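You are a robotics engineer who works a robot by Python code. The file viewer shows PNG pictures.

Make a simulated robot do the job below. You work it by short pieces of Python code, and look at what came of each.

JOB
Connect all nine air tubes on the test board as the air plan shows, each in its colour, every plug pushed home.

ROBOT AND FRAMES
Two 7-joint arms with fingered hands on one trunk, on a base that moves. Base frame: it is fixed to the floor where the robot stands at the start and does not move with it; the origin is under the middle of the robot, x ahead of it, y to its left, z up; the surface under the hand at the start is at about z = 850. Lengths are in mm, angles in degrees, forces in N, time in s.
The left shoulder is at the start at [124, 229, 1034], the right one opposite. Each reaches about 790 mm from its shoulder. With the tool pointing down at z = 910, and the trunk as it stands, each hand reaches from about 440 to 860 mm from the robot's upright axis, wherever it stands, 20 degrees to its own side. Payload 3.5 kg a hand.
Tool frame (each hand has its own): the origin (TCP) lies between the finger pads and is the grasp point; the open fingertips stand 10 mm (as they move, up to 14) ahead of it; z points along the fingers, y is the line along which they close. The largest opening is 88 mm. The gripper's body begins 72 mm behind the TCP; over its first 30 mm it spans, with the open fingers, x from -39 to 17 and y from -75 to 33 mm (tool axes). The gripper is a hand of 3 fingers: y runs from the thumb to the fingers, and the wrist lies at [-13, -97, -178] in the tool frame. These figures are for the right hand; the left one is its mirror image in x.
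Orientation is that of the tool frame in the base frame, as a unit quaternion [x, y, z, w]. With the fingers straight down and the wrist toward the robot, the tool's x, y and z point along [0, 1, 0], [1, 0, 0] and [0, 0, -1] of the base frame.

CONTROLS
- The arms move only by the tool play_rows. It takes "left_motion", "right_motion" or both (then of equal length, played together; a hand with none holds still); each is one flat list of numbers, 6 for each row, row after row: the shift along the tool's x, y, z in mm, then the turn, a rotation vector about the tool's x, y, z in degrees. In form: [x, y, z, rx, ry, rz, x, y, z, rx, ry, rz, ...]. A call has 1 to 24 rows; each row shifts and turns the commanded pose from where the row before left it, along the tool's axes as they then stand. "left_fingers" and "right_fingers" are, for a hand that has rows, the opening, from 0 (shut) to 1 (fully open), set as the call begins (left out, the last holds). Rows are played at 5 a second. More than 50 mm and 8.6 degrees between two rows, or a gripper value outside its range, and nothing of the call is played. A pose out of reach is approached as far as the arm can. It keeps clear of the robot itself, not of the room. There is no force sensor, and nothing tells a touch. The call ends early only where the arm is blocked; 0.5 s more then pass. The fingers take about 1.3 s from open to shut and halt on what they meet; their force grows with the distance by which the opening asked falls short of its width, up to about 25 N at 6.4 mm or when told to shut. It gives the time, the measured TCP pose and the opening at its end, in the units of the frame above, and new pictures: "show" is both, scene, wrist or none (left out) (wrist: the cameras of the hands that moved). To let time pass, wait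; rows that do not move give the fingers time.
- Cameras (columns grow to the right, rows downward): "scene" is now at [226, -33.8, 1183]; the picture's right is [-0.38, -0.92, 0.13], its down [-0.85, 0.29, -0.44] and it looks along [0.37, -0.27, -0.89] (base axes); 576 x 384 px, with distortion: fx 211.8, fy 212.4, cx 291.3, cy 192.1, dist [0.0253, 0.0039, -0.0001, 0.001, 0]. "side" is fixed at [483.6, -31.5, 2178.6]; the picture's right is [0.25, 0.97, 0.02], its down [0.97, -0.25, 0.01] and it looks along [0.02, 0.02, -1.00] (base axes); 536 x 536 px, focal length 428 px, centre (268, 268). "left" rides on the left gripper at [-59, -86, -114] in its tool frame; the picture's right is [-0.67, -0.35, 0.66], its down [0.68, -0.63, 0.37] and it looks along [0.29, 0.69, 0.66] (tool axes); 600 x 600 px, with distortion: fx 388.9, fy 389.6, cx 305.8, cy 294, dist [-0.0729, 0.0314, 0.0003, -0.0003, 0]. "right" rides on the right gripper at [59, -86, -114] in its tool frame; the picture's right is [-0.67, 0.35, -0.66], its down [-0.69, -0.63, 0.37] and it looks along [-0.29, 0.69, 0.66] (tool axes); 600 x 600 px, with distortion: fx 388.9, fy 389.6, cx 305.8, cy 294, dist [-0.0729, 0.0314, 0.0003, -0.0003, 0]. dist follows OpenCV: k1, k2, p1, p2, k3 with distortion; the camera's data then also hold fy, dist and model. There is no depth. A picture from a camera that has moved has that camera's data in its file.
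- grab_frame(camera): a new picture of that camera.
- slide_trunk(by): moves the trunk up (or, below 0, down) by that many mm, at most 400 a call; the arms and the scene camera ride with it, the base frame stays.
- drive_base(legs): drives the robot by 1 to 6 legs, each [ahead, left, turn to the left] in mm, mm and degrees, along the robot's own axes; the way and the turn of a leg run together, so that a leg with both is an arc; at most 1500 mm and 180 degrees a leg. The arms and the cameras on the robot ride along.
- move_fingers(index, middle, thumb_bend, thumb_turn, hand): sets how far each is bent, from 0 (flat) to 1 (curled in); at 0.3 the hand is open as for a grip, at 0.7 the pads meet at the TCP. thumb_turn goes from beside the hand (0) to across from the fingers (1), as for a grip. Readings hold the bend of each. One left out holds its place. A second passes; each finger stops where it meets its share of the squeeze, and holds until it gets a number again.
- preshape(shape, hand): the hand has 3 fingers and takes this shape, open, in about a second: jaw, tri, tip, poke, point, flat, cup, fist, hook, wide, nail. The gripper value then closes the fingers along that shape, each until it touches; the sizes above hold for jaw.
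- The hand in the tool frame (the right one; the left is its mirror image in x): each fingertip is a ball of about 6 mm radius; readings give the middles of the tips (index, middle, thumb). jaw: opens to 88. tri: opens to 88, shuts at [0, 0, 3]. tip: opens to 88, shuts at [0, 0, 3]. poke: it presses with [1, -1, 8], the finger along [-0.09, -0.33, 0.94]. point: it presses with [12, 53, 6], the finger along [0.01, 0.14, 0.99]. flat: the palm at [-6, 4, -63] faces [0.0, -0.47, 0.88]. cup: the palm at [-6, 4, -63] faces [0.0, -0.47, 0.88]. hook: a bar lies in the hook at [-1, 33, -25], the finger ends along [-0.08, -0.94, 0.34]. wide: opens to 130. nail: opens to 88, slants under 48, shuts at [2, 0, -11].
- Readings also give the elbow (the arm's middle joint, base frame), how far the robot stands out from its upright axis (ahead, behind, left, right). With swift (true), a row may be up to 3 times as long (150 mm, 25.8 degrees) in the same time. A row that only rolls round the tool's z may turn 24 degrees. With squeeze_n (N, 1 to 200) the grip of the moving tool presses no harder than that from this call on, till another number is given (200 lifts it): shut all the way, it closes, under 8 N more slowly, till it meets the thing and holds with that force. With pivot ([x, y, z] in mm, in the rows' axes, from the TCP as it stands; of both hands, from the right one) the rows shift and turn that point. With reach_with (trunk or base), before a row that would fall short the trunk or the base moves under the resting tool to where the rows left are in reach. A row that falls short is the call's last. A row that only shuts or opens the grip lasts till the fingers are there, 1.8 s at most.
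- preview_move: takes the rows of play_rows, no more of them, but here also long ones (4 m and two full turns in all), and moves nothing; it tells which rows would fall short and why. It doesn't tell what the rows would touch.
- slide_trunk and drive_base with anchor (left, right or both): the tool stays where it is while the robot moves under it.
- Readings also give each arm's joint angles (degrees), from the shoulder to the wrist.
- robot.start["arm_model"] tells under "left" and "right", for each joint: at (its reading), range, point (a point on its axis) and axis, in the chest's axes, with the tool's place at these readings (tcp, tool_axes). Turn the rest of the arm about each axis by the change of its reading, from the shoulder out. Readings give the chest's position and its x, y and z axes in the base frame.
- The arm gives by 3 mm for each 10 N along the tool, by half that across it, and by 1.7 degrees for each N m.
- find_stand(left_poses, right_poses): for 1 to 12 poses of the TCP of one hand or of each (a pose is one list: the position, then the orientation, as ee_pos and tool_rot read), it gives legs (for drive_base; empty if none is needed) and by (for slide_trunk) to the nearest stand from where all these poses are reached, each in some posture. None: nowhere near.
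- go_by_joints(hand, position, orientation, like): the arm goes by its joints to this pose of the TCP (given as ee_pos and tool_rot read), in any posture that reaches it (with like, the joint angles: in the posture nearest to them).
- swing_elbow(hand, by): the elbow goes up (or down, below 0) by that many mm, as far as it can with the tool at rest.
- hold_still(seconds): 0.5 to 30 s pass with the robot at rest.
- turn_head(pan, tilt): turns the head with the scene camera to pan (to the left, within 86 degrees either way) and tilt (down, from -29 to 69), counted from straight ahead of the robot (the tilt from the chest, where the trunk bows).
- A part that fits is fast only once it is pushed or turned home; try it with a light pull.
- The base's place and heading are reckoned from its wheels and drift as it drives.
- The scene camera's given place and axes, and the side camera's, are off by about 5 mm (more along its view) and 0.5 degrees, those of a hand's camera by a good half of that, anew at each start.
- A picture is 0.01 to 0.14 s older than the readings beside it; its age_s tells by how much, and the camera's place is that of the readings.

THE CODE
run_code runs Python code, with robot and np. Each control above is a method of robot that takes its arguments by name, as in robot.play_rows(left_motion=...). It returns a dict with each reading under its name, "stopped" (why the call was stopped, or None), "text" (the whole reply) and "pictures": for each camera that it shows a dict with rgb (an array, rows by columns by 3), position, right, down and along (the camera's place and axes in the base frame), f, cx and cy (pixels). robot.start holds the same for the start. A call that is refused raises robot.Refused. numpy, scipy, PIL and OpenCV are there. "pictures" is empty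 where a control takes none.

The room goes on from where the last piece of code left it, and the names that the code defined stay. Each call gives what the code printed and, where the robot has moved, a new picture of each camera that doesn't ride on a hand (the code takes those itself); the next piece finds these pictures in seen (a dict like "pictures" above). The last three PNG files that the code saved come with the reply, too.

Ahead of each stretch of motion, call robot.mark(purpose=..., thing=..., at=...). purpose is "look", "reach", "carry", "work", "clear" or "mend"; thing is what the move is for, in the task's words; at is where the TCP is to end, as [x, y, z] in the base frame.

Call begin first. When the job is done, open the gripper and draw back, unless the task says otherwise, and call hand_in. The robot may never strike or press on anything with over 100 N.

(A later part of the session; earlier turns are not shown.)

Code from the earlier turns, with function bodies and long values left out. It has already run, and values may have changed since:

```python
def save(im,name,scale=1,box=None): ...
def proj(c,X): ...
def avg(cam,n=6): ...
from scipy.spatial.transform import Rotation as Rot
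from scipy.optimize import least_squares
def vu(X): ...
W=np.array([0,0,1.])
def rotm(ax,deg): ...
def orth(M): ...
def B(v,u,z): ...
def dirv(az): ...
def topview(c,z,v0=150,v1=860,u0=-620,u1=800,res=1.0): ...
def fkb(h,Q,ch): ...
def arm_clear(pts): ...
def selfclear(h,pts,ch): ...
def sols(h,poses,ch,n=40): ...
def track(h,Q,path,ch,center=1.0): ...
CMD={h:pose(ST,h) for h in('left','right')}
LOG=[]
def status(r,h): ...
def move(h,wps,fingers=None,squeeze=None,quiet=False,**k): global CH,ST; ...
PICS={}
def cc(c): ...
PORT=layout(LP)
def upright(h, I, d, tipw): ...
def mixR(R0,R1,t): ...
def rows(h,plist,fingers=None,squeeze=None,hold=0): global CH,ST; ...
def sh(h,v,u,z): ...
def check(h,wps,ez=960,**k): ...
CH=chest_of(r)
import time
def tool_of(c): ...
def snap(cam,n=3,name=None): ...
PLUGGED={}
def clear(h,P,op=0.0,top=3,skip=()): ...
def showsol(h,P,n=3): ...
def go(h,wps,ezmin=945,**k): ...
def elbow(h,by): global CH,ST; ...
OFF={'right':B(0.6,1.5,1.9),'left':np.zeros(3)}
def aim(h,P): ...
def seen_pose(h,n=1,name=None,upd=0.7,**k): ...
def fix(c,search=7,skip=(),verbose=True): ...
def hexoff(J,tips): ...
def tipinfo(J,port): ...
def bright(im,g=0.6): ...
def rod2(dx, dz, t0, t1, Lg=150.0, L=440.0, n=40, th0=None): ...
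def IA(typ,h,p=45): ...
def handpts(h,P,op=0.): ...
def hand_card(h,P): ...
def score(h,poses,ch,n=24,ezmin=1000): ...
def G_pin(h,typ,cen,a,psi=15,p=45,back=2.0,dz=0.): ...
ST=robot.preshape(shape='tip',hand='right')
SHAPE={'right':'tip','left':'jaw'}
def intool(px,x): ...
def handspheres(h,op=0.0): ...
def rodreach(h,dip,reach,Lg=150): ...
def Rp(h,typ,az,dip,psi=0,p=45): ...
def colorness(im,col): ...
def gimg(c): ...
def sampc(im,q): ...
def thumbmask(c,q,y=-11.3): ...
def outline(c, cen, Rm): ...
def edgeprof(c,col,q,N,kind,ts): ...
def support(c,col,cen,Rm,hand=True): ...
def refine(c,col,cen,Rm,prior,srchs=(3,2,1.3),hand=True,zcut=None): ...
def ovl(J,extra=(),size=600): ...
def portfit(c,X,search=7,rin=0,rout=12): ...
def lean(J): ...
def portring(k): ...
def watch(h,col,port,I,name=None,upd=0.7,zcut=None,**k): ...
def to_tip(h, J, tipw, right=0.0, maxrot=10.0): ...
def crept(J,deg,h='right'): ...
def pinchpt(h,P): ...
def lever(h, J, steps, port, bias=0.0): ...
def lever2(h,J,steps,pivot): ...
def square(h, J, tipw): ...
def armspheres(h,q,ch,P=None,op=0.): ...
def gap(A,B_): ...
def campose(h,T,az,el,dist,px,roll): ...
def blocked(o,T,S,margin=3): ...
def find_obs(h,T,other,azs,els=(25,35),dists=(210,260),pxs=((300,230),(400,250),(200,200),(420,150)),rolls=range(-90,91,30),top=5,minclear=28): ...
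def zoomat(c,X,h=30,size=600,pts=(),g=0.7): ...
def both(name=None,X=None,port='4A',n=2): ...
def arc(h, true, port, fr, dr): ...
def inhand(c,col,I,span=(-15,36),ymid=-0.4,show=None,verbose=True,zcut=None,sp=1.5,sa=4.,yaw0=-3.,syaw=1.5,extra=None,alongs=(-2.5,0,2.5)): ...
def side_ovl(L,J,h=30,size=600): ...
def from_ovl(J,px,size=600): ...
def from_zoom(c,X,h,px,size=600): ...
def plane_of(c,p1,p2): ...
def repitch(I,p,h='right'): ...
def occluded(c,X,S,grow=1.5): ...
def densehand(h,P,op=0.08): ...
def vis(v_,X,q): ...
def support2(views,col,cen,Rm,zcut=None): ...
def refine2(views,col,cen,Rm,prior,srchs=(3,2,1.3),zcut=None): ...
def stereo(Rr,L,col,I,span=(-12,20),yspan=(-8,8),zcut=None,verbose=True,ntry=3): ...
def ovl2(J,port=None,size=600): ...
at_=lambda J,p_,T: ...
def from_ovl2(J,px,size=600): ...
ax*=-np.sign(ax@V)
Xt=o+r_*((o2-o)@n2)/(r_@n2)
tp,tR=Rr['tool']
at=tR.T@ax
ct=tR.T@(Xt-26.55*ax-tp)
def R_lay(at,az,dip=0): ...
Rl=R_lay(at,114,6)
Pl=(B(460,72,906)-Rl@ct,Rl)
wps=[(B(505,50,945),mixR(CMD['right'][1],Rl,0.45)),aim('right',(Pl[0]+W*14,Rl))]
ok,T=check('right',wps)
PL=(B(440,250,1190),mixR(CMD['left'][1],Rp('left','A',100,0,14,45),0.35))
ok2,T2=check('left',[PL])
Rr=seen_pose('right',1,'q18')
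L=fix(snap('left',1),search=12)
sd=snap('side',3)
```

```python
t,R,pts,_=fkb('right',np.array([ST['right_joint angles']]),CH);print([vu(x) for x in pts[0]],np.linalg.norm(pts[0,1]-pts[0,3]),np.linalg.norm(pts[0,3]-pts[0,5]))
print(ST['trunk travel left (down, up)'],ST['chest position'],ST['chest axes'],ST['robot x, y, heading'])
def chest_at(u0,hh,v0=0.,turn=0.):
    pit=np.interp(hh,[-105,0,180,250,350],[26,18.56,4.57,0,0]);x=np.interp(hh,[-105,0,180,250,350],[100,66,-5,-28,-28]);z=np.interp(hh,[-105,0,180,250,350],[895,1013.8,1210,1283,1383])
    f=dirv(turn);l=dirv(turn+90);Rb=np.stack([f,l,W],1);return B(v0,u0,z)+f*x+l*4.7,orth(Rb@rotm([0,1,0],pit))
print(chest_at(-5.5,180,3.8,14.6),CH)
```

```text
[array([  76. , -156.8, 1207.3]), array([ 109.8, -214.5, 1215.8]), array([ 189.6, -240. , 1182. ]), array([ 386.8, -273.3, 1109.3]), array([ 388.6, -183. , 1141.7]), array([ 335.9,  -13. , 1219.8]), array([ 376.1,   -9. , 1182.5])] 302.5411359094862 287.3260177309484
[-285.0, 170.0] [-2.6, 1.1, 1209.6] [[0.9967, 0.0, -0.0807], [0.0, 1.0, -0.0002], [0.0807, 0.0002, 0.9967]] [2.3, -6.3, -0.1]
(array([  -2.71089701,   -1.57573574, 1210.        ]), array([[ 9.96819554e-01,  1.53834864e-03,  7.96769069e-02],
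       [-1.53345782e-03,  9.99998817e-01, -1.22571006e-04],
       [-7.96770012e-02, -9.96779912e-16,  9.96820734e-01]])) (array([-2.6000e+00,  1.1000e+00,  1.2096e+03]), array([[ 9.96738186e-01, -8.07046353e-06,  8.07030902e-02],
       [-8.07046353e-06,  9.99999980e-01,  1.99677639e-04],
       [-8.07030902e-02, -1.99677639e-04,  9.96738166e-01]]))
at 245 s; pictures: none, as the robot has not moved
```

```python
def dense(poses,dp=60,dr=14):
    out=[poses[0]]
    for a_,b_ in zip(poses[:-1],poses[1:]):
        n=int(np.ceil(max(np.linalg.norm(a_[0]-b_[0])/dp,np.degrees(Rot.from_matrix(a_[1].T@b_[1]).magnitude())/dr,1)))
        out+=[(a_[0]*(1-t)+b_[0]*t,mixR(a_[1],b_[1],t)) for t in np.linspace(0,1,n+1)[1:]]
    return out
def route(h,poses,ch,q0=None,n=14):
    if q0 is None:
        S=sols(h,[poses[0]],ch,n)[0]
        if not S: return None
        Q=np.array([s[0] for s in S])
    else: Q=np.atleast_2d(np.array(q0,float))
    T=track(h,Q,dense(poses),ch)
    sc=np.minimum.reduce([T['mg'],(T['ez']-940)/2,T['card']/1.5,T['self']/1.5+5,25-T['err']*10]);i=int(sc.argmax())
    return dict(s=round(float(sc[i])),mg=round(T['mg'][i]),ez=round(T['ez'][i]),card=round(T['card'][i]),self=round(T['self'][i]),err=round(T['err'][i],1),Q0=T['hist'][1,i].round(),Q=T['Q'][i].round(),hist=T['hist'][:,i])
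SHAPE.update(left='tip',right='tip')
def axv(az,dip=0.): return dirv(az)*np.cos(np.radians(dip))-W*np.sin(np.radians(dip))
def job(h,typ,cen,az,port,d,p=45):
    G=G_pin(h,typ,cen,axv(az),13,p);F=upright(h,IA(typ,h,p),d,PORT[port]-W*14)
    return [(G[0]+W*50,G[1]),G,(G[0]+W*60,G[1]),((G[0]+F[0])/2+W*90,mixR(G[1],F[1],0.5)),(F[0]+W*45,F[1]),F]
t0=time.time()
jl=job('left','A',B(455,68,904),120,'4A',-70);jr=job('right','A',B(755,-190,858.5),0,'TUCKB',115)
for hh in(0,60,120,180):
    for u0 in(-250,-150,-50):
        ch=chest_at(u0,hh);a_=route('left',jl,ch);b_=route('right',jr,ch)
        print(hh,u0,*[('-' if x is None else {k:x[k] for k in('s','mg','ez','card','self','err')}) for x in(a_,b_)])
print(time.time()-t0)
```

```text
0 -250 {'s': 6, 'mg': 6, 'ez': 1102, 'card': 94, 'self': 107, 'err': np.float64(0.0)} {'s': 15, 'mg': 46, 'ez': 971, 'card': 597, 'self': 140, 'err': np.float64(0.0)}
0 -150 {'s': -78, 'mg': 4, 'ez': 865, 'card': -37, 'self': 57, 'err': np.float64(10.3)} {'s': 21, 'mg': 44, 'ez': 982, 'card': 597, 'self': 173, 'err': np.float64(0.0)}
0 -50 {'s': -91, 'mg': 4, 'ez': 757, 'card': -10, 'self': -7, 'err': np.float64(7.2)} {'s': 6, 'mg': 8, 'ez': 953, 'card': 388, 'self': 51, 'err': np.float64(0.0)}
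60 -250 {'s': 10, 'mg': 10, 'ez': 1160, 'card': 96, 'self': 152, 'err': np.float64(0.0)} {'s': 18, 'mg': 27, 'ez': 977, 'card': 597, 'self': 153, 'err': np.float64(0.0)}
60 -150 {'s': 4, 'mg': 4, 'ez': 1109, 'card': 23, 'self': 106, 'err': np.float64(0.9)} {'s': 25, 'mg': 41, 'ez': 1041, 'card': 597, 'self': 173, 'err': np.float64(0.0)}
60 -50 {'s': -28, 'mg': 5, 'ez': 1088, 'card': -43, 'self': 65, 'err': np.float64(0.0)} {'s': 25, 'mg': 33, 'ez': 1024, 'card': 583, 'self': 206, 'err': np.float64(0.0)}
120 -250 {'s': 16, 'mg': 16, 'ez': 1169, 'card': 94, 'self': 190, 'err': np.float64(0.0)} -
120 -150 {'s': 11, 'mg': 11, 'ez': 1128, 'card': 33, 'self': 152, 'err': np.float64(0.0)} {'s': 17, 'mg': 17, 'ez': 1095, 'card': 589, 'self': 160, 'err': np.float64(0.0)}
120 -50 {'s': -20, 'mg': 11, 'ez': 1087, 'card': -30, 'self': 120, 'err': np.float64(0.0)} {'s': 25, 'mg': 26, 'ez': 1124, 'card': 578, 'self': 181, 'err': np.float64(0.0)}
180 -250 {'s': 6, 'mg': 6, 'ez': 1133, 'card': 99, 'self': 191, 'err': np.float64(0.0)} -
180 -150 {'s': 21, 'mg': 21, 'ez': 1121, 'card': 47, 'self': 184, 'err': np.float64(0.0)} -
180 -50 {'s': -2, 'mg': 19, 'ez': 1089, 'card': -3, 'self': 156, 'err': np.float64(0.0)} -
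2.8661396503448486
at 245 s; pictures: none, as the robot has not moved
```

```python
def best_s(h,P,ch,n=10):
    out=[]
    for s,p_ in zip(sols(h,P,ch,n),P):
        v_=[min(x[1],(x[2][3,2]-940)/2,arm_clear(x[2][None])[0]/1.5,selfclear(h,x[2][None],ch)[0]/1.5+5) for x in s]
        out.append(int(min(max(v_),hand_card(h,p_)/1.5)) if v_ else -1)
    return out
TUB={'T3':((455,68,120),(755,-190,0)),'T7':((672,345,90),(672,-130,-90)),'T8':((657,668,95),(714,195,-83)),'T9':((717,742,90),(731,265,-90)),'T6':((725,5,70),(700,-455,-80)),
     'T2':((332,251,95),(362,-226,-87)),'T1':((205,119,90),(207,-356,-90)),'T4':((245,-315,190),(710,-206,15)),'T5':((294,-520,180),(766,-521,0))}
t0=time.time();us=list(range(-450,451,100));print('u0       ',us)
for turn,hh,v0 in((0,60,0),(0,140,0),(0,230,0),(0,140,-150),(14.6,120,0)):
    print('turn',turn,'h',hh,'v0',v0);tab={k:[] for k in TUB}
    for u0 in us:
        ch=chest_at(u0,hh,v0,turn);Ls=best_s('left',[G_pin('left','A',B(l[0],l[1],858.5),axv(l[2]),13,45) for l,r in TUB.values()],ch);Rs=best_s('right',[G_pin('right','A',B(r[0],r[1],858.5),axv(r[2]),13,45) for l,r in TUB.values()],ch)
        for k,x,y in zip(TUB,Ls,Rs): tab[k].append('%2s/%-2s'%(x if x>0 else '.',y if y>0 else '.'))
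    for k in TUB: print('  ',k,' '.join(tab[k]))
print(time.time()-t0)
```

```text
u0        [-450, -350, -250, -150, -50, 50, 150, 250, 350, 450]
turn 0 h 60 v0 0
   T3 35/.  18/.  30/27  ./50 24/56 26/55  4/42  ./.   ./.   ./. 
   T7  ./.   ./.  43/.  27/.  11/18  ./46  ./46  ./46  ./28  ./42
   T8  ./.   ./.   ./.   ./.   ./.   ./.   ./.   ./.   ./38  ./47
   T9  ./.   ./.   ./.   ./.   ./.   ./.   ./.   ./.   ./.   ./. 
   T6 55/.  38/16 25/26 47/26  ./42  ./33  ./23  ./.   ./.   ./. 
   T2  7/.  15/10  4/27  ./22  ./6   ./.  20/.   ./4   ./.   ./19
   T1  ./.   ./.   ./.   ./.   ./.   ./.   ./.   ./7   ./28  ./28
   T4 17/.  31/24 36/50 17/48  ./65  ./38  ./47  ./.   ./.   ./. 
   T5 31/48  7/52  ./43  ./23  ./.   ./.   ./.   ./.   ./.   ./. 
turn 0 h 140 v0 0
   T3 16/.  40/.  39/.  39/.   ./14 21/.   ./.   ./.   ./.   ./. 
   T7  ./.   ./.   ./.  31/.  33/.  16/15  ./40  ./42  ./31  ./. 
   T8  ./.   ./.   ./.   ./.   ./.   ./.   ./.   ./.   ./.   ./. 
   T9  ./.   ./.   ./.   ./.   ./.   ./.   ./.   ./.   ./.   ./. 
   T6  9/.  30/.  25/17  ./36  ./34  ./.   ./.   ./.   ./.   ./. 
   T2 44/.  28/4  12/18  7/32  ./19 17/10 27/8  16/16  ./29  ./48
   T1  9/.   ./.   ./.   ./.   ./.   ./.   ./.   ./15  ./28  ./36
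   T4 31/.  34/.  29/.   6/37  ./42  ./32  ./.   ./.   ./.   ./. 
   T5 21/.   ./.   ./.   ./.   ./.   ./.   ./.   ./.   ./.   ./. 
turn 0 h 230 v0 0
   T3 66/.  41/.  37/.  38/.  23/.   ./.   ./.   ./.   ./.   ./. 
   T7  ./.   ./.   ./.   ./.   ./.   ./.   ./.   ./.   ./.   ./. 
   T8  ./.   ./.   ./.   ./.   ./.   ./.   ./.   ./.   ./.   ./. 
   T9  ./.   ./.   ./.   ./.   ./.   ./.   ./.   ./.   ./.   ./. 
   T6  ./.   ./.   ./.   ./.   ./.   ./.   ./.   ./.   ./.   ./. 
   T2 50/.  46/.  32/15 28/33 23/33  9/32 19/30 13/36  ./48  ./56
   T1 25/.  14/.   8/.   ./.   ./.   ./12  ./19  ./33  ./46  ./47
   T4 45/.  38/.  17/.   ./.   ./.   ./.   ./.   ./.   ./.   ./. 
   T5  ./.   ./.   ./.   ./.   ./.   ./.   ./.   ./.   ./.   ./. 
turn 0 h 140 v0 -150
   T3 27/.  40/.  40/.  20/.   ./.   ./.   ./.   ./.   ./.   ./. 
   T7  ./.   ./.   ./.   ./.   ./.   ./.   ./.   ./.   ./.   ./. 
   T8  ./.   ./.   ./.   ./.   ./.   ./.   ./.   ./.   ./.   ./. 
   T9  ./.   ./.   ./.   ./.   ./.   ./.   ./.   ./.   ./.   ./. 
   T6  ./.   ./.   ./.   ./.   ./.   ./.   ./.   ./.   ./.   ./. 
   T2 65/.  54/.  43/20 38/21 24/14 38/16 32/40 18/46  ./58  ./23
   T1 24/.   4/21  8/30 12/17 22/9  28/9  13/19  ./31  ./43  ./29
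   T4 39/.  36/.   ./.   ./.   ./.   ./.   ./.   ./.   ./.   ./. 
   T5  ./.   ./.   ./.   ./.   ./.   ./.   ./.   ./.   ./.   ./. 
turn 14.6 h 120 v0 0
   T3 57/.  47/.  41/47  ./61 22/50  ./60  ./46  ./.   ./.   ./. 
   T7  ./.   ./.   ./.   ./.   ./50  ./58  ./56  ./56  ./65  ./46
   T8  ./.   ./.   ./.   ./.   ./.   ./.   ./.   ./25  ./48  ./60
   T9  ./.   ./.   ./.   ./.   ./.   ./.   ./.   ./.   ./.   ./. 
   T6  ./14  ./54  ./50  ./19  ./68  ./56  ./26  ./.   ./.   ./. 
   T2 22/.  31/20 20/31 13/19  ./5  20/.   ./.   8/5   ./20  ./25
   T1  7/.   ./.   ./.   ./.   ./.   ./.   ./.   ./20  ./10  ./35
   T4 43/.  32/46 13/39  ./68  ./68  ./65  ./48  ./.   ./.   ./. 
   T5  ./58  ./57  ./52  ./30  ./.   ./.   ./.   ./.   ./.   ./. 
6.866021394729614
at 245 s; pictures: none, as the robot has not moved
```

```python
t0=time.time();ds=[-160,-130,-100,-70,-40,-10,20]
print('left A, d:',ds)
for turn in(0,-15):
  for hh in(180,260,350):
    for u0 in(0,120,240,360):
        ch=chest_at(u0,hh,0,turn);o=[]
        for k in('STOPA','STOPB','LIFTA','LIFTB'):
            o.append(' '.join('%2s'%(x if x>0 else '.') for x in best_s('left',[upright('left',IA('A','left'),d,PORT[k]-W*14) for d in ds],ch,16)))
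        r_=best_s('right',[upright('right',IA('A','right'),d,PORT[k]-W*14) for k,d in(('2A',30),('2A',80),('1B',30),('1B',80))],ch,12)
        print(turn,hh,'%3d'%u0,' | '.join(o),'|| R',r_)
print(time.time()-t0)
```

```text
left A, d: [-160, -130, -100, -70, -40, -10, 20]
0 180   0  .  .  .  .  .  . 12 |  .  .  .  .  .  .  . |  .  .  . 12  .  4 18 |  .  .  .  .  .  4 16 || R [14, 11, 16, 23]
0 180 120 15  .  .  .  .  8 19 |  .  .  .  .  .  .  . |  .  .  .  .  . 14  . |  .  .  .  .  .  . 18 || R [40, 34, 16, 16]
0 180 240 18  .  .  .  . 13  . | 16  .  .  .  .  .  . |  .  .  .  .  .  .  . |  .  .  .  .  .  .  . || R [26, 31, 20, 21]
0 180 360  .  .  .  .  .  .  . | 17 13  .  .  .  .  . |  .  .  .  .  .  .  . |  .  .  .  .  .  .  . || R [-1, 38, 12, 24]
0 260   0  .  .  .  .  . 27 12 |  .  .  .  .  .  . 21 |  .  .  .  .  . 27 31 |  .  .  .  .  .  . 19 || R [16, 35, 10, 33]
0 260 120  .  .  .  .  . 14 12 |  .  .  .  .  .  .  . |  .  .  .  .  . 13 17 |  .  .  .  .  .  .  . || R [34, 35, 29, 42]
0 260 240  .  .  .  .  . 13  9 |  .  .  .  .  .  .  . |  .  .  .  .  .  .  . |  .  .  .  .  .  .  . || R [30, 49, 36, 39]
0 260 360  .  .  .  .  .  .  . |  .  .  .  .  .  .  . |  .  .  .  .  .  .  . |  .  .  .  .  .  .  . || R [38, 55, 30, 42]
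0 350   0  .  .  .  .  . 18 35 |  .  .  .  .  .  . 20 |  .  .  .  .  9 29  . |  .  .  .  .  . 12  . || R [-1, 17, -1, 19]
0 350 120  .  .  .  .  . 21 24 |  .  .  .  .  .  .  . |  .  .  .  .  . 13  . |  .  .  .  .  .  .  . || R [29, 46, 25, 22]
0 350 240  .  .  .  .  . 10  . |  .  .  .  .  .  .  . |  .  .  .  .  .  .  . |  .  .  .  .  .  .  . || R [29, 54, 34, 54]
0 350 360  .  .  .  .  .  .  . |  .  .  .  .  .  .  . |  .  .  .  .  .  .  . |  .  .  .  .  .  .  . || R [39, 66, 30, 61]
-15 180   0 12  4  .  .  .  . 13 |  .  4  .  .  .  .  . |  .  .  . 22  .  . 15 |  .  .  . 25 17  4  9 || R [8, 30, -1, 24]
-15 180 120 14  6  .  .  .  4 25 | 11  4  .  .  .  .  . |  . 22 21  6  . 17 21 |  .  . 15  .  .  . 16 || R [27, 12, 16, 40]
-15 180 240 33 24  .  .  . 14 25 | 15  5  .  .  .  .  . |  . 19 31 17 16 16 21 |  . 21 20 15  .  . 27 || R [29, 19, 32, 33]
-15 180 360 17 31  .  .  .  .  . | 18 13  .  .  .  .  . |  . 24  . 16 14  .  . |  . 20 28 17 17 17 18 || R [6, 48, 23, 26]
-15 260   0 18  .  .  .  . 28 20 |  .  .  .  .  .  .  8 |  .  . 13 19  6  4 25 |  .  .  .  .  .  6 21 || R [-1, 13, -1, 19]
-15 260 120 17 17  .  .  .  4 17 | 21  4  .  .  .  .  . |  .  . 23  .  .  9 20 |  .  . 15  .  .  4 16 || R [21, 33, 19, 36]
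-15 260 240 18 25  .  .  .  . 20 | 23 20  .  .  .  .  . |  . 19 15 20  . 15  . |  .  . 24 15  . 10 19 || R [28, 53, 24, 52]
-15 260 360 19 25  .  .  .  .  . | 20 24  .  .  .  .  . |  .  . 29  .  .  .  . |  . 17 23 17  .  .  . || R [40, 51, 35, 54]
-15 350   0  .  .  .  .  . 28 36 |  .  .  .  .  .  .  5 |  .  .  .  .  . 28 37 |  .  .  .  .  . 14 18 || R [-1, 4, -1, 8]
-15 350 120  .  .  .  .  . 16 13 |  .  .  .  .  .  .  . |  .  . 21  .  .  8 23 |  .  .  .  .  .  4 19 || R [13, 25, 11, 32]
-15 350 240  . 21  .  .  .  8 18 |  . 19  .  .  .  .  . |  .  . 19 15  .  .  . |  .  . 21  .  .  .  . || R [28, 46, 27, 48]
-15 350 360  . 19  .  .  .  .  . |  . 19  .  .  .  .  . |  .  .  .  .  .  .  . |  .  . 23  .  .  .  . || R [37, 44, 27, 61]
9.736626863479614
at 245 s; pictures: none, as the robot has not moved
```

```python
t0=time.time()
for turn in(14.6,7,0):
  for hh in(90,130):
    for u0 in(-300,-240,-180):
        ch=chest_at(u0,hh,-5,turn);o=[]
        for d in(-75,-50):
            x=route('left',job('left','A',B(455,68,904),120,'4A',d),ch,n=20);o.append('-' if x is None else '%d(m%d e%d c%d)'%(x['s'],x['mg'],x['ez'],x['card']))
        for d in(115,135):
            x=route('right',job('right','A',B(755,-190,858.5),0,'TUCKB',d),ch,n=20);o.append('-' if x is None else '%d(m%d e%d)'%(x['s'],x['mg'],x['ez']))
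        print(turn,hh,u0,o)
print(time.time()-t0)
save(PICS['m1'],'a.png',1.2)
```

```text
14.6 90 -300 ['25(m34 e1104 c103)', '21(m21 e1100 c137)', '25(m44 e1074)', '25(m44 e1000)']
14.6 90 -240 ['25(m29 e1092 c76)', '18(m18 e1090 c98)', '25(m49 e1078)', '25(m43 e993)']
14.6 90 -180 ['14(m14 e1104 c48)', '11(m11 e1060 c54)', '25(m44 e1100)', '25(m29 e1021)']
14.6 130 -300 ['-1(m4 e939 c141)', '25(m27 e1099 c145)', '16(m16 e1065)', '16(m16 e1097)']
14.6 130 -240 ['22(m22 e1132 c87)', '24(m24 e1083 c111)', '25(m42 e1030)', '25(m29 e1058)']
14.6 130 -180 ['11(m11 e1114 c58)', '-36(m4 e868 c190)', '25(m52 e1014)', '25(m29 e1047)']
7 90 -300 ['18(m18 e1164 c107)', '15(m15 e1140 c140)', '-698(m4 e1069)', '-297(m4 e1071)']
7 90 -240 ['22(m22 e1128 c77)', '10(m10 e1120 c97)', '25(m39 e1051)', '25(m38 e1010)']
7 90 -180 ['7(m7 e1120 c44)', '5(m5 e1082 c47)', '25(m50 e1040)', '25(m28 e1022)']
7 130 -300 ['25(m31 e1161 c108)', '21(m21 e1135 c142)', '-', '-']
7 130 -240 ['25(m26 e1129 c82)', '17(m17 e1095 c103)', '-676(m4 e1092)', '-269(m4 e1091)']
7 130 -180 ['23(m23 e1111 c50)', '6(m6 e1091 c63)', '21(m21 e1127)', '25(m31 e1003)']
0 90 -300 ['20(m22 e1180 c110)', '5(m5 e1180 c147)', '-', '-']
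0 90 -240 ['16(m16 e1164 c83)', '5(m5 e1143 c99)', '-', '-']
0 90 -180 ['4(m4 e1123 c42)', '-29(m4 e1068 c38)', '25(m29 e1028)', '25(m28 e991)']
0 130 -300 ['25(m25 e1174 c108)', '-142(m4 e979 c147)', '-', '-']
0 130 -240 ['20(m20 e1159 c82)', '5(m5 e1145 c103)', '-', '-']
0 130 -180 ['16(m16 e1139 c48)', '5(m5 e1087 c55)', '-', '-']
9.3699312210083
at 245 s; pictures: a.png
```

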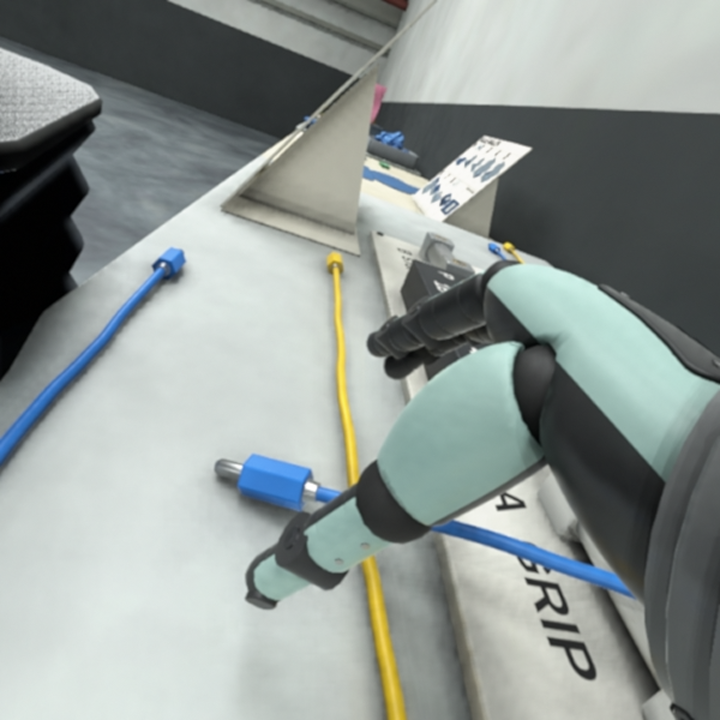

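```python
TG=[np.eye(3),np.zeros(3)]
def pose(r,h): return TG[0]@np.array(r[h+'_ee_pos'],float)+TG[1],TG[0]@Rot.from_quat(r[h+'_tool_rot']).as_matrix()
def chest_of(r): return TG[0]@np.array(r['chest position'])+TG[1],TG[0]@orth(np.array(r['chest axes']).T)
def moved(c,R_,t_):
    d=dict(c);d['position']=R_@np.array(c['position'])+t_
    for n in('right','down','along'): d[n]=R_@np.array(c[n])
    if c['cam'] in('left','right'): d['tool']=tool_of(d)
    return d
def snap(cam,n=3,name=None):
    c=avg(cam,n);c['cam']=cam
    if cam!='side': c=moved(c,*TG)
    if cam in('left','right'): c['tips']=np.array(ST[cam+'_fingertips'])
    if name: PICS[name]=c
    return c
def resync():
    global CH
    CH=chest_of(ST)
    for h in('left','right'): p_,R_=pose(ST,h);CMD[h]=(p_-OFF[h],R_)
def register(cams=('scene','left','right'),search=14):
    # take the wheels' drift out of my bookkeeping, by the ports in view
    global CH
    O=[]
    for cam in cams:
        c=snap(cam,3)
        for k,X in PORT.items():
            if k in PLUGGED: continue
            f=portfit(c,X,search if cam!='scene' else 3)
            if f is not None and f[1]>(25 if cam!='scene' else 14) and f[2]<0.4*f[1]: O.append((c,k,f[0]))
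    ctr=B(490,110,890);T=lambda e:(rotm(W,e[2]),ctr-rotm(W,e[2])@ctr+np.array([e[0],e[1],0]))
    def res(e):
        M={id(c):cc(moved(c,*T(e))) for c,k,uv in O};return np.concatenate([(proj(M[id(c)],PORT[k])-uv)/(0.3 if c['cam']=='scene' else 0.8) for c,k,uv in O]+[e/[15,15,1.5]])
    s=least_squares(res,np.zeros(3),loss='cauchy',f_scale=2);R_,t_=T(s.x)
    print('drift',vu(np.array([s.x[0],s.x[1],0]))[:2],'turn %.2f'%s.x[2],{cam:sum(c['cam']==cam for c,k,uv in O) for cam in cams},'med %.2f'%np.median(np.abs(s.fun)))
    TG[0],TG[1]=R_@TG[0],R_@TG[1]+t_;CH=chest_of(ST)
    for h in('left','right'): CMD[h]=(R_@CMD[h][0]+t_,R_@CMD[h][1])
def stand():
    x,y,hd=ST['robot x, y, heading'];return vu(TG[0]@np.array([x,y,0])+TG[1])[:2],hd+14.69+np.degrees(np.arctan2(TG[0][1,0],TG[0][0,0]))
def drive(v0,u0,turn=None):
    global ST
    (v_,u_),t_=stand();dv,du=v0-v_,u0-u_;t=np.radians(t_);leg=[dv*np.cos(t)+du*np.sin(t),-dv*np.sin(t)+du*np.cos(t),0. if turn is None else turn-t_]
    ST=robot.drive_base(legs=[[float(x) for x in leg]]);LOG.append(ST['text']);print('leg',np.round(leg),'now',stand(),ST['stopped'],'|',ST['text'].split('\n')[0]);resync()
def trunk(by):
    global ST
    ST=robot.slide_trunk(by=float(by));LOG.append(ST['text']);print(ST['trunk travel left (down, up)'],ST['chest position'],ST['stopped'],'|',ST['text'].split('\n')[0]);resync()
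OFF['left']=B(-0.5,0.5,1.8);OFF['right']=B(0,0.8,2.4);print(stand())
robot.mark(purpose='reach',thing='blue tube, both plugs',at=B(755,-190,860).tolist())
drive(-10,-260)
trunk(-75)
for h in('left','right'): status(ST,h)
register()
```

```text
(array([ 3.8, -5.5]), np.float64(14.59))
leg [ -77. -243.    0.] now (array([ -11.5, -254.7]), np.float64(14.389999999999999)) None | time_s: 247.1
[-209.0, 245.0] [-52.9, -243.4, 1129.1] None | time_s: 248.6
left vu [ 428.7   -8.7 1118.5] meas-cmd(vu) [-0.5  0.5  1.8] rot [0. 0. 0.] w 0.0 q [106  78 -71 135  82 -70  14] elbow [ 130.1  252.  1245.3] t 248.6 stopped: None
right vu [ 457.5 -279.4  988.5] meas-cmd(vu) [0.  0.8 2.4] rot [0. 0. 0.] w 26.5 q [  94   56  -76  136   91 -123   92] elbow [ 415.5 -544.7 1174.2] t 248.6 stopped: None
drift [-1.8  3.3] turn 0.11 {'scene': 0, 'left': 4, 'right': 1} med 0.25
at 249 s; pictures: scene, side
```

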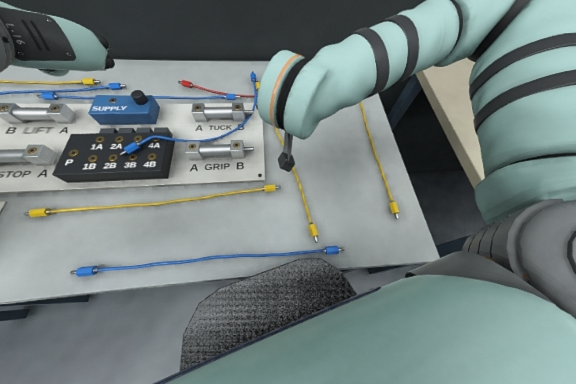

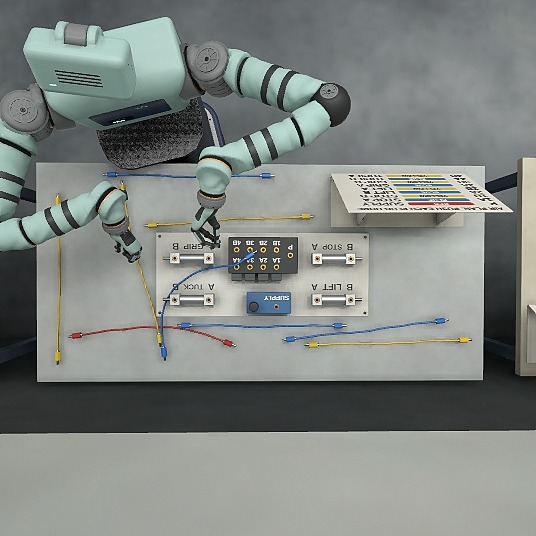

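```python
import inspect, time
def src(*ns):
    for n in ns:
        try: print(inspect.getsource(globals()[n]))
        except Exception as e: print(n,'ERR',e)
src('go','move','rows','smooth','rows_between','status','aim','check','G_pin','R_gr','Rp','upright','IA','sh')
```

```text
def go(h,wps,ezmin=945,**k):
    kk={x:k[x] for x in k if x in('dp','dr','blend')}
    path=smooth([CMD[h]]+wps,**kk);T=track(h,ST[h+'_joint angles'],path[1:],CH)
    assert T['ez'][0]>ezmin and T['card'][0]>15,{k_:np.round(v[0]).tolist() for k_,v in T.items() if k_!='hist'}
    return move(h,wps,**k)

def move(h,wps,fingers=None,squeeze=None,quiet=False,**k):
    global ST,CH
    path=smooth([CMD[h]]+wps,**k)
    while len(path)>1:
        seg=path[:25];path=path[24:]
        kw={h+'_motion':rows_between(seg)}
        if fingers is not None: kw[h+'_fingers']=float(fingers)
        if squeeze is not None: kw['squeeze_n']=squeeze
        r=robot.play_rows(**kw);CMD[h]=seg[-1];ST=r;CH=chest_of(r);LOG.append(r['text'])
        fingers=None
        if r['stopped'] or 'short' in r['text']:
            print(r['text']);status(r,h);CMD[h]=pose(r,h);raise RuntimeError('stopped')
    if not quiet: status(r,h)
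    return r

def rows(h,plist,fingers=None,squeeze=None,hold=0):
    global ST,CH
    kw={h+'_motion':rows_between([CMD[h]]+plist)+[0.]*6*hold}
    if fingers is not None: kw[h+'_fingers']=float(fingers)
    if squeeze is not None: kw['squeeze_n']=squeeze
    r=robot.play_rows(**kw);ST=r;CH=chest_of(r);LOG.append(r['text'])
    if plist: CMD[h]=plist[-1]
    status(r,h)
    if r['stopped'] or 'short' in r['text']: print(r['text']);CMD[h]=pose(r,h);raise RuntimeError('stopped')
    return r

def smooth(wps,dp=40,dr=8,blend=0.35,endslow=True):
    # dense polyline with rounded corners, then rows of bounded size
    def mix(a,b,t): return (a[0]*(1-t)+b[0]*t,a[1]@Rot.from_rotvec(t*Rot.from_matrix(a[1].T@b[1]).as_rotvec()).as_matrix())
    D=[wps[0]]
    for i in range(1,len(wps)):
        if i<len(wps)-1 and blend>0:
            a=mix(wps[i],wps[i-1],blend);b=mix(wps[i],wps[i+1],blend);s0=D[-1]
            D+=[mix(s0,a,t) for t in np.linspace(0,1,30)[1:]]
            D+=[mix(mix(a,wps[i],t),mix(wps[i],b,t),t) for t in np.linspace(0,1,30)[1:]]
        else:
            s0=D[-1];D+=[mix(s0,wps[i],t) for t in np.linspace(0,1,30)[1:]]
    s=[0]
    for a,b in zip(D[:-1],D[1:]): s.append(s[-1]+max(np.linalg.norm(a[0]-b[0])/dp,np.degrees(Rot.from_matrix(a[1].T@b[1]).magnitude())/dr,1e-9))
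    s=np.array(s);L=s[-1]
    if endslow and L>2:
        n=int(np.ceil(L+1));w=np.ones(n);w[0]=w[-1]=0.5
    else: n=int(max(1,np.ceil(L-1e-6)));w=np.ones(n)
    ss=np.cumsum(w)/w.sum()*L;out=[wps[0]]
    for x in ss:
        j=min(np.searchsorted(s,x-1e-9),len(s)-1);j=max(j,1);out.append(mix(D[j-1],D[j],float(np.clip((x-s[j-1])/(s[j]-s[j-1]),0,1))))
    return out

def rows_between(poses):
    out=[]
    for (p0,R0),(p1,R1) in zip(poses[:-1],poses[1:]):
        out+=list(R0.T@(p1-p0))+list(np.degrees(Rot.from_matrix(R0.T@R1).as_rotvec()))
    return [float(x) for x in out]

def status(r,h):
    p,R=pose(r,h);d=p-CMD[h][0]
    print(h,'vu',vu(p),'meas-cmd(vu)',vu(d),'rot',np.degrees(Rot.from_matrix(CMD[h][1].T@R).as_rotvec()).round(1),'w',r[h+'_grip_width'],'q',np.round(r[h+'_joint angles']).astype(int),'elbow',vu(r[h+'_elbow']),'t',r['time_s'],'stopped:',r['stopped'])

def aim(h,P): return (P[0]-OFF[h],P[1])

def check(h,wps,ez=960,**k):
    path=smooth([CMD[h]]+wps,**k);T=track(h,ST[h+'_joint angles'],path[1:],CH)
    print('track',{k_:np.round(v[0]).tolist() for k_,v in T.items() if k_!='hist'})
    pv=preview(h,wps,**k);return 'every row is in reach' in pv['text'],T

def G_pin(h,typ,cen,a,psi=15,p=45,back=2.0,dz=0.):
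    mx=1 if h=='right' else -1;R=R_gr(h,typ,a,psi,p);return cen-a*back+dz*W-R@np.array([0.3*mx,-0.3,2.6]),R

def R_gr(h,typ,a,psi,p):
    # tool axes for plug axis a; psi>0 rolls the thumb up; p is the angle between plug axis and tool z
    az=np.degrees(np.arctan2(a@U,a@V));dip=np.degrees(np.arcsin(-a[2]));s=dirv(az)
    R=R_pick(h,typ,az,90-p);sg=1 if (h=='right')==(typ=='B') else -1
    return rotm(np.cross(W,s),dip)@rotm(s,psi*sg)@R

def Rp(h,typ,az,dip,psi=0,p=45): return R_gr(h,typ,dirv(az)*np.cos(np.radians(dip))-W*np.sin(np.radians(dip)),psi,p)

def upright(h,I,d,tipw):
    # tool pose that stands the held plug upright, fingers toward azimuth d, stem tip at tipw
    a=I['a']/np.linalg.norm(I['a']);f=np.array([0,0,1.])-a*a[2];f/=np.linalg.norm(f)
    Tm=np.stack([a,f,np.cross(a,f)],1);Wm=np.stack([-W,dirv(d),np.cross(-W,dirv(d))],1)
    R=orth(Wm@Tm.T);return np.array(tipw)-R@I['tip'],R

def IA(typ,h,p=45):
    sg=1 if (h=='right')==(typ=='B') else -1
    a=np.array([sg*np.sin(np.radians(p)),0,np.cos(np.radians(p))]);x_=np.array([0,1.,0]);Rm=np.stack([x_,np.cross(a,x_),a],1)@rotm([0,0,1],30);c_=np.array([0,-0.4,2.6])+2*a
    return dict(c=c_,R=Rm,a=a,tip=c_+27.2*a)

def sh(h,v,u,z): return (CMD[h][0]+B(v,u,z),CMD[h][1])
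at 249 s; pictures: none, as the robot has not moved
```

```python
sd=snap('side',6);sc=snap('scene',4);Lp=snap('left',3);Rp_=snap('right',3)
save(topview(cc(sd),858,150,860,-620,800,1.0),'a.png')
save(sc,'b.png',2)
save(np.hstack([bright(Lp['rgb']),bright(Rp_['rgb'])]),'c.png')
print(stand(), ST['trunk travel left (down, up)'])
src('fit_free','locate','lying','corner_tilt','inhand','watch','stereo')
```

```text
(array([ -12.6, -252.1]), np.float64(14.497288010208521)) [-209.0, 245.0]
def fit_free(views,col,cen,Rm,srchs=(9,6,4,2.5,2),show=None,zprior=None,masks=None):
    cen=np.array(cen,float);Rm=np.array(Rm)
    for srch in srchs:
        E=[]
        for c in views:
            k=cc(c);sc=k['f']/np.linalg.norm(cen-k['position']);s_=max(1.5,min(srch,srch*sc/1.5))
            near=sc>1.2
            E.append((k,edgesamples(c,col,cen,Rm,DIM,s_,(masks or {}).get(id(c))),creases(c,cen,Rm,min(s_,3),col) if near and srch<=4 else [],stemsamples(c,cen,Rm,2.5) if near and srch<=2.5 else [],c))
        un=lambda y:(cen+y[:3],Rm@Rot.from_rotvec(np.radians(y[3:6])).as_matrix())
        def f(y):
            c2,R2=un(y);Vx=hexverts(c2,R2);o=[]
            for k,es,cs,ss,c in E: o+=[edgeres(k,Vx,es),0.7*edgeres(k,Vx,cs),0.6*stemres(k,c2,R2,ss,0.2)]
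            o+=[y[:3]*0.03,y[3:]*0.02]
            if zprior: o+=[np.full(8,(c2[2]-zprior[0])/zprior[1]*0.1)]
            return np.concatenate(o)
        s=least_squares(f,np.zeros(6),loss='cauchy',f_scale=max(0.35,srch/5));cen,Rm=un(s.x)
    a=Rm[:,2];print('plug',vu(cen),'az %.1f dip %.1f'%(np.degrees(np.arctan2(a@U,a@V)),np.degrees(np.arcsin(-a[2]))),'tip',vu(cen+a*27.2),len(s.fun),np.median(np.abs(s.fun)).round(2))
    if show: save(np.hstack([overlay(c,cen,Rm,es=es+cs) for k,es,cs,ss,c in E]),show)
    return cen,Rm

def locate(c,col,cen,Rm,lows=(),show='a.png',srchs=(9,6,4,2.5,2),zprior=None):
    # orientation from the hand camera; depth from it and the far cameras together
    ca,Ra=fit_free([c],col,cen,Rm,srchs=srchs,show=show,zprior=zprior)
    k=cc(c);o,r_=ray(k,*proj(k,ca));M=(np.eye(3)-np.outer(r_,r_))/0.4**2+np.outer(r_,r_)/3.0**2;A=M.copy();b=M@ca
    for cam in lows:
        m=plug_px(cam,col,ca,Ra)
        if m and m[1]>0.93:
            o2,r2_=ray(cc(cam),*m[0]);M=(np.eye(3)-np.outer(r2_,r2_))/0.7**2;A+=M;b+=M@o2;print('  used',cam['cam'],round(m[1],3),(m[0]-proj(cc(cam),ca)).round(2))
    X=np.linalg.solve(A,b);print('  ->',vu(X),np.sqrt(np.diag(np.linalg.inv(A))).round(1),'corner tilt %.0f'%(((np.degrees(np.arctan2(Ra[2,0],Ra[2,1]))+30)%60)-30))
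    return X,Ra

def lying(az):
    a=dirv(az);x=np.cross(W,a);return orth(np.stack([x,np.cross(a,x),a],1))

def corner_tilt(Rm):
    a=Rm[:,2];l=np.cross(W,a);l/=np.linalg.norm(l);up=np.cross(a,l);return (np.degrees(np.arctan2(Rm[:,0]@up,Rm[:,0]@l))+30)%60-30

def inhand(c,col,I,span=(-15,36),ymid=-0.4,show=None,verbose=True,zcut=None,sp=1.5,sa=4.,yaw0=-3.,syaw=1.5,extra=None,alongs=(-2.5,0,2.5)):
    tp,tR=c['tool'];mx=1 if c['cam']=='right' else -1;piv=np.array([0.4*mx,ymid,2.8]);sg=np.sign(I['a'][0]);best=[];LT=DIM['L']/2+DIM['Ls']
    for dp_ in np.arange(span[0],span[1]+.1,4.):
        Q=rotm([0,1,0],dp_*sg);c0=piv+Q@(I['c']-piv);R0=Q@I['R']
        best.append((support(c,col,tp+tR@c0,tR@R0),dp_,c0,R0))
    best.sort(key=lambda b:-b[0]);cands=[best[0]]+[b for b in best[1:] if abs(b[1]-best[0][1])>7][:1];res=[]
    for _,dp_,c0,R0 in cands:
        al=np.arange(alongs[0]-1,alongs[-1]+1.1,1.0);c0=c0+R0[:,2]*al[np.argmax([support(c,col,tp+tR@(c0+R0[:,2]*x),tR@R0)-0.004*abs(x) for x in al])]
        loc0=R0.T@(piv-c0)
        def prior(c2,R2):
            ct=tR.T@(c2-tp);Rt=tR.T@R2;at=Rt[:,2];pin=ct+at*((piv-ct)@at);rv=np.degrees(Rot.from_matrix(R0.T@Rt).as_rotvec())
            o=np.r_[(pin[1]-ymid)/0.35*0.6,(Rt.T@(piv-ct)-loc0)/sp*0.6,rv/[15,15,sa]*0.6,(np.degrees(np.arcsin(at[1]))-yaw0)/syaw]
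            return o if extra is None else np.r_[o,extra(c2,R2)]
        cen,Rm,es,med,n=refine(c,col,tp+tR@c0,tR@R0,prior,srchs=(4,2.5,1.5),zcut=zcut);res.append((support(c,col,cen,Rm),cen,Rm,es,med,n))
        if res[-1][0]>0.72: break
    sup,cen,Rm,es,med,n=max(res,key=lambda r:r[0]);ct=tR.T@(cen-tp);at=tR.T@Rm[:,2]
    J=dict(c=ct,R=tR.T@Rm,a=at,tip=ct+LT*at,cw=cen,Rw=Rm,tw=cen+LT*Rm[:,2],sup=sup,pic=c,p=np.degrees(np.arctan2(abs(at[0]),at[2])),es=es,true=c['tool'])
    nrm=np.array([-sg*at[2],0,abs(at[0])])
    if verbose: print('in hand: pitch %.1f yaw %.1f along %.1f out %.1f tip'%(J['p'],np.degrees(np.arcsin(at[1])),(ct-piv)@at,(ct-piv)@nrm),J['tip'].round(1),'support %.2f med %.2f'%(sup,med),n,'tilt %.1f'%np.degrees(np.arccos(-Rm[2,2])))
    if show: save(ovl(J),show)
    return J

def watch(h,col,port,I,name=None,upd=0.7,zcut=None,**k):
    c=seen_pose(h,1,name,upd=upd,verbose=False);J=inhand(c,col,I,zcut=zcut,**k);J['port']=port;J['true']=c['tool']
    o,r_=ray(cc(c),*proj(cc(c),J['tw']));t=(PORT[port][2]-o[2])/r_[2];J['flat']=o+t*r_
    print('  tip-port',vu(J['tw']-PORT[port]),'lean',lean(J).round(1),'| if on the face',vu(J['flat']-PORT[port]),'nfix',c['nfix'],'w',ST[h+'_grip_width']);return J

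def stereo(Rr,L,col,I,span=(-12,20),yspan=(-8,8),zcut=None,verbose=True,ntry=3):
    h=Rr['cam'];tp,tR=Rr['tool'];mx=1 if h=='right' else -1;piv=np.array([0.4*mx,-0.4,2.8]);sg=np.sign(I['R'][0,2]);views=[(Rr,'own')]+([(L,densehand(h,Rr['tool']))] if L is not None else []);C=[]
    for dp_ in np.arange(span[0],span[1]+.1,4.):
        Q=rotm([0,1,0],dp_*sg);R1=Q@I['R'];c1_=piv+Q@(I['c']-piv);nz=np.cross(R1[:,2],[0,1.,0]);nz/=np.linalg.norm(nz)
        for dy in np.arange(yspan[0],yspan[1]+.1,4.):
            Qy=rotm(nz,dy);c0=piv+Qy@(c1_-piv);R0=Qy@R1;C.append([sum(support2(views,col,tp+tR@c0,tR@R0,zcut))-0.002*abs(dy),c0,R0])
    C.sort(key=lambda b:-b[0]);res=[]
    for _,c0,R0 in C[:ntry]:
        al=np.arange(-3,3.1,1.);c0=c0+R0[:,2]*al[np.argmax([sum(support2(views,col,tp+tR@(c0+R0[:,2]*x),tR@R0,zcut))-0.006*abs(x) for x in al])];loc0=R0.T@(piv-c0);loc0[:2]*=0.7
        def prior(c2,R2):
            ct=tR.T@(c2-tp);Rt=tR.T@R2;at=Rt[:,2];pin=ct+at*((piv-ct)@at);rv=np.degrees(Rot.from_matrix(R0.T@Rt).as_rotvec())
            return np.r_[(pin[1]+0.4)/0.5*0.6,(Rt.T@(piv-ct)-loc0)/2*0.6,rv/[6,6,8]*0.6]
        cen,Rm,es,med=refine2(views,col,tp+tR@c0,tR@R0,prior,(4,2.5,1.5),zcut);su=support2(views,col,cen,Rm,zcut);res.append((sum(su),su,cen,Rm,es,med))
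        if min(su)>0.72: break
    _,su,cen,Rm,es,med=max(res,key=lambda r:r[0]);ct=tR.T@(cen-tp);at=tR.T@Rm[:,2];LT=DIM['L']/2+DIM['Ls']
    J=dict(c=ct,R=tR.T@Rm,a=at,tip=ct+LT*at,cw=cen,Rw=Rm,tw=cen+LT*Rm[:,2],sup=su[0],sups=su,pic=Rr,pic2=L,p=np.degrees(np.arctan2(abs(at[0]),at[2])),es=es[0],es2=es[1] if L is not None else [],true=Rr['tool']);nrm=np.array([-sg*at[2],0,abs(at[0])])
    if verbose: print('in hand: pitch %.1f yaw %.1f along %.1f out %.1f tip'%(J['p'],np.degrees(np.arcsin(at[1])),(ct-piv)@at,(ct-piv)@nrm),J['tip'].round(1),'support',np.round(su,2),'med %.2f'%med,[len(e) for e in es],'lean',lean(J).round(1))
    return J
at 249 s; pictures: a.png, b.png, c.png
```

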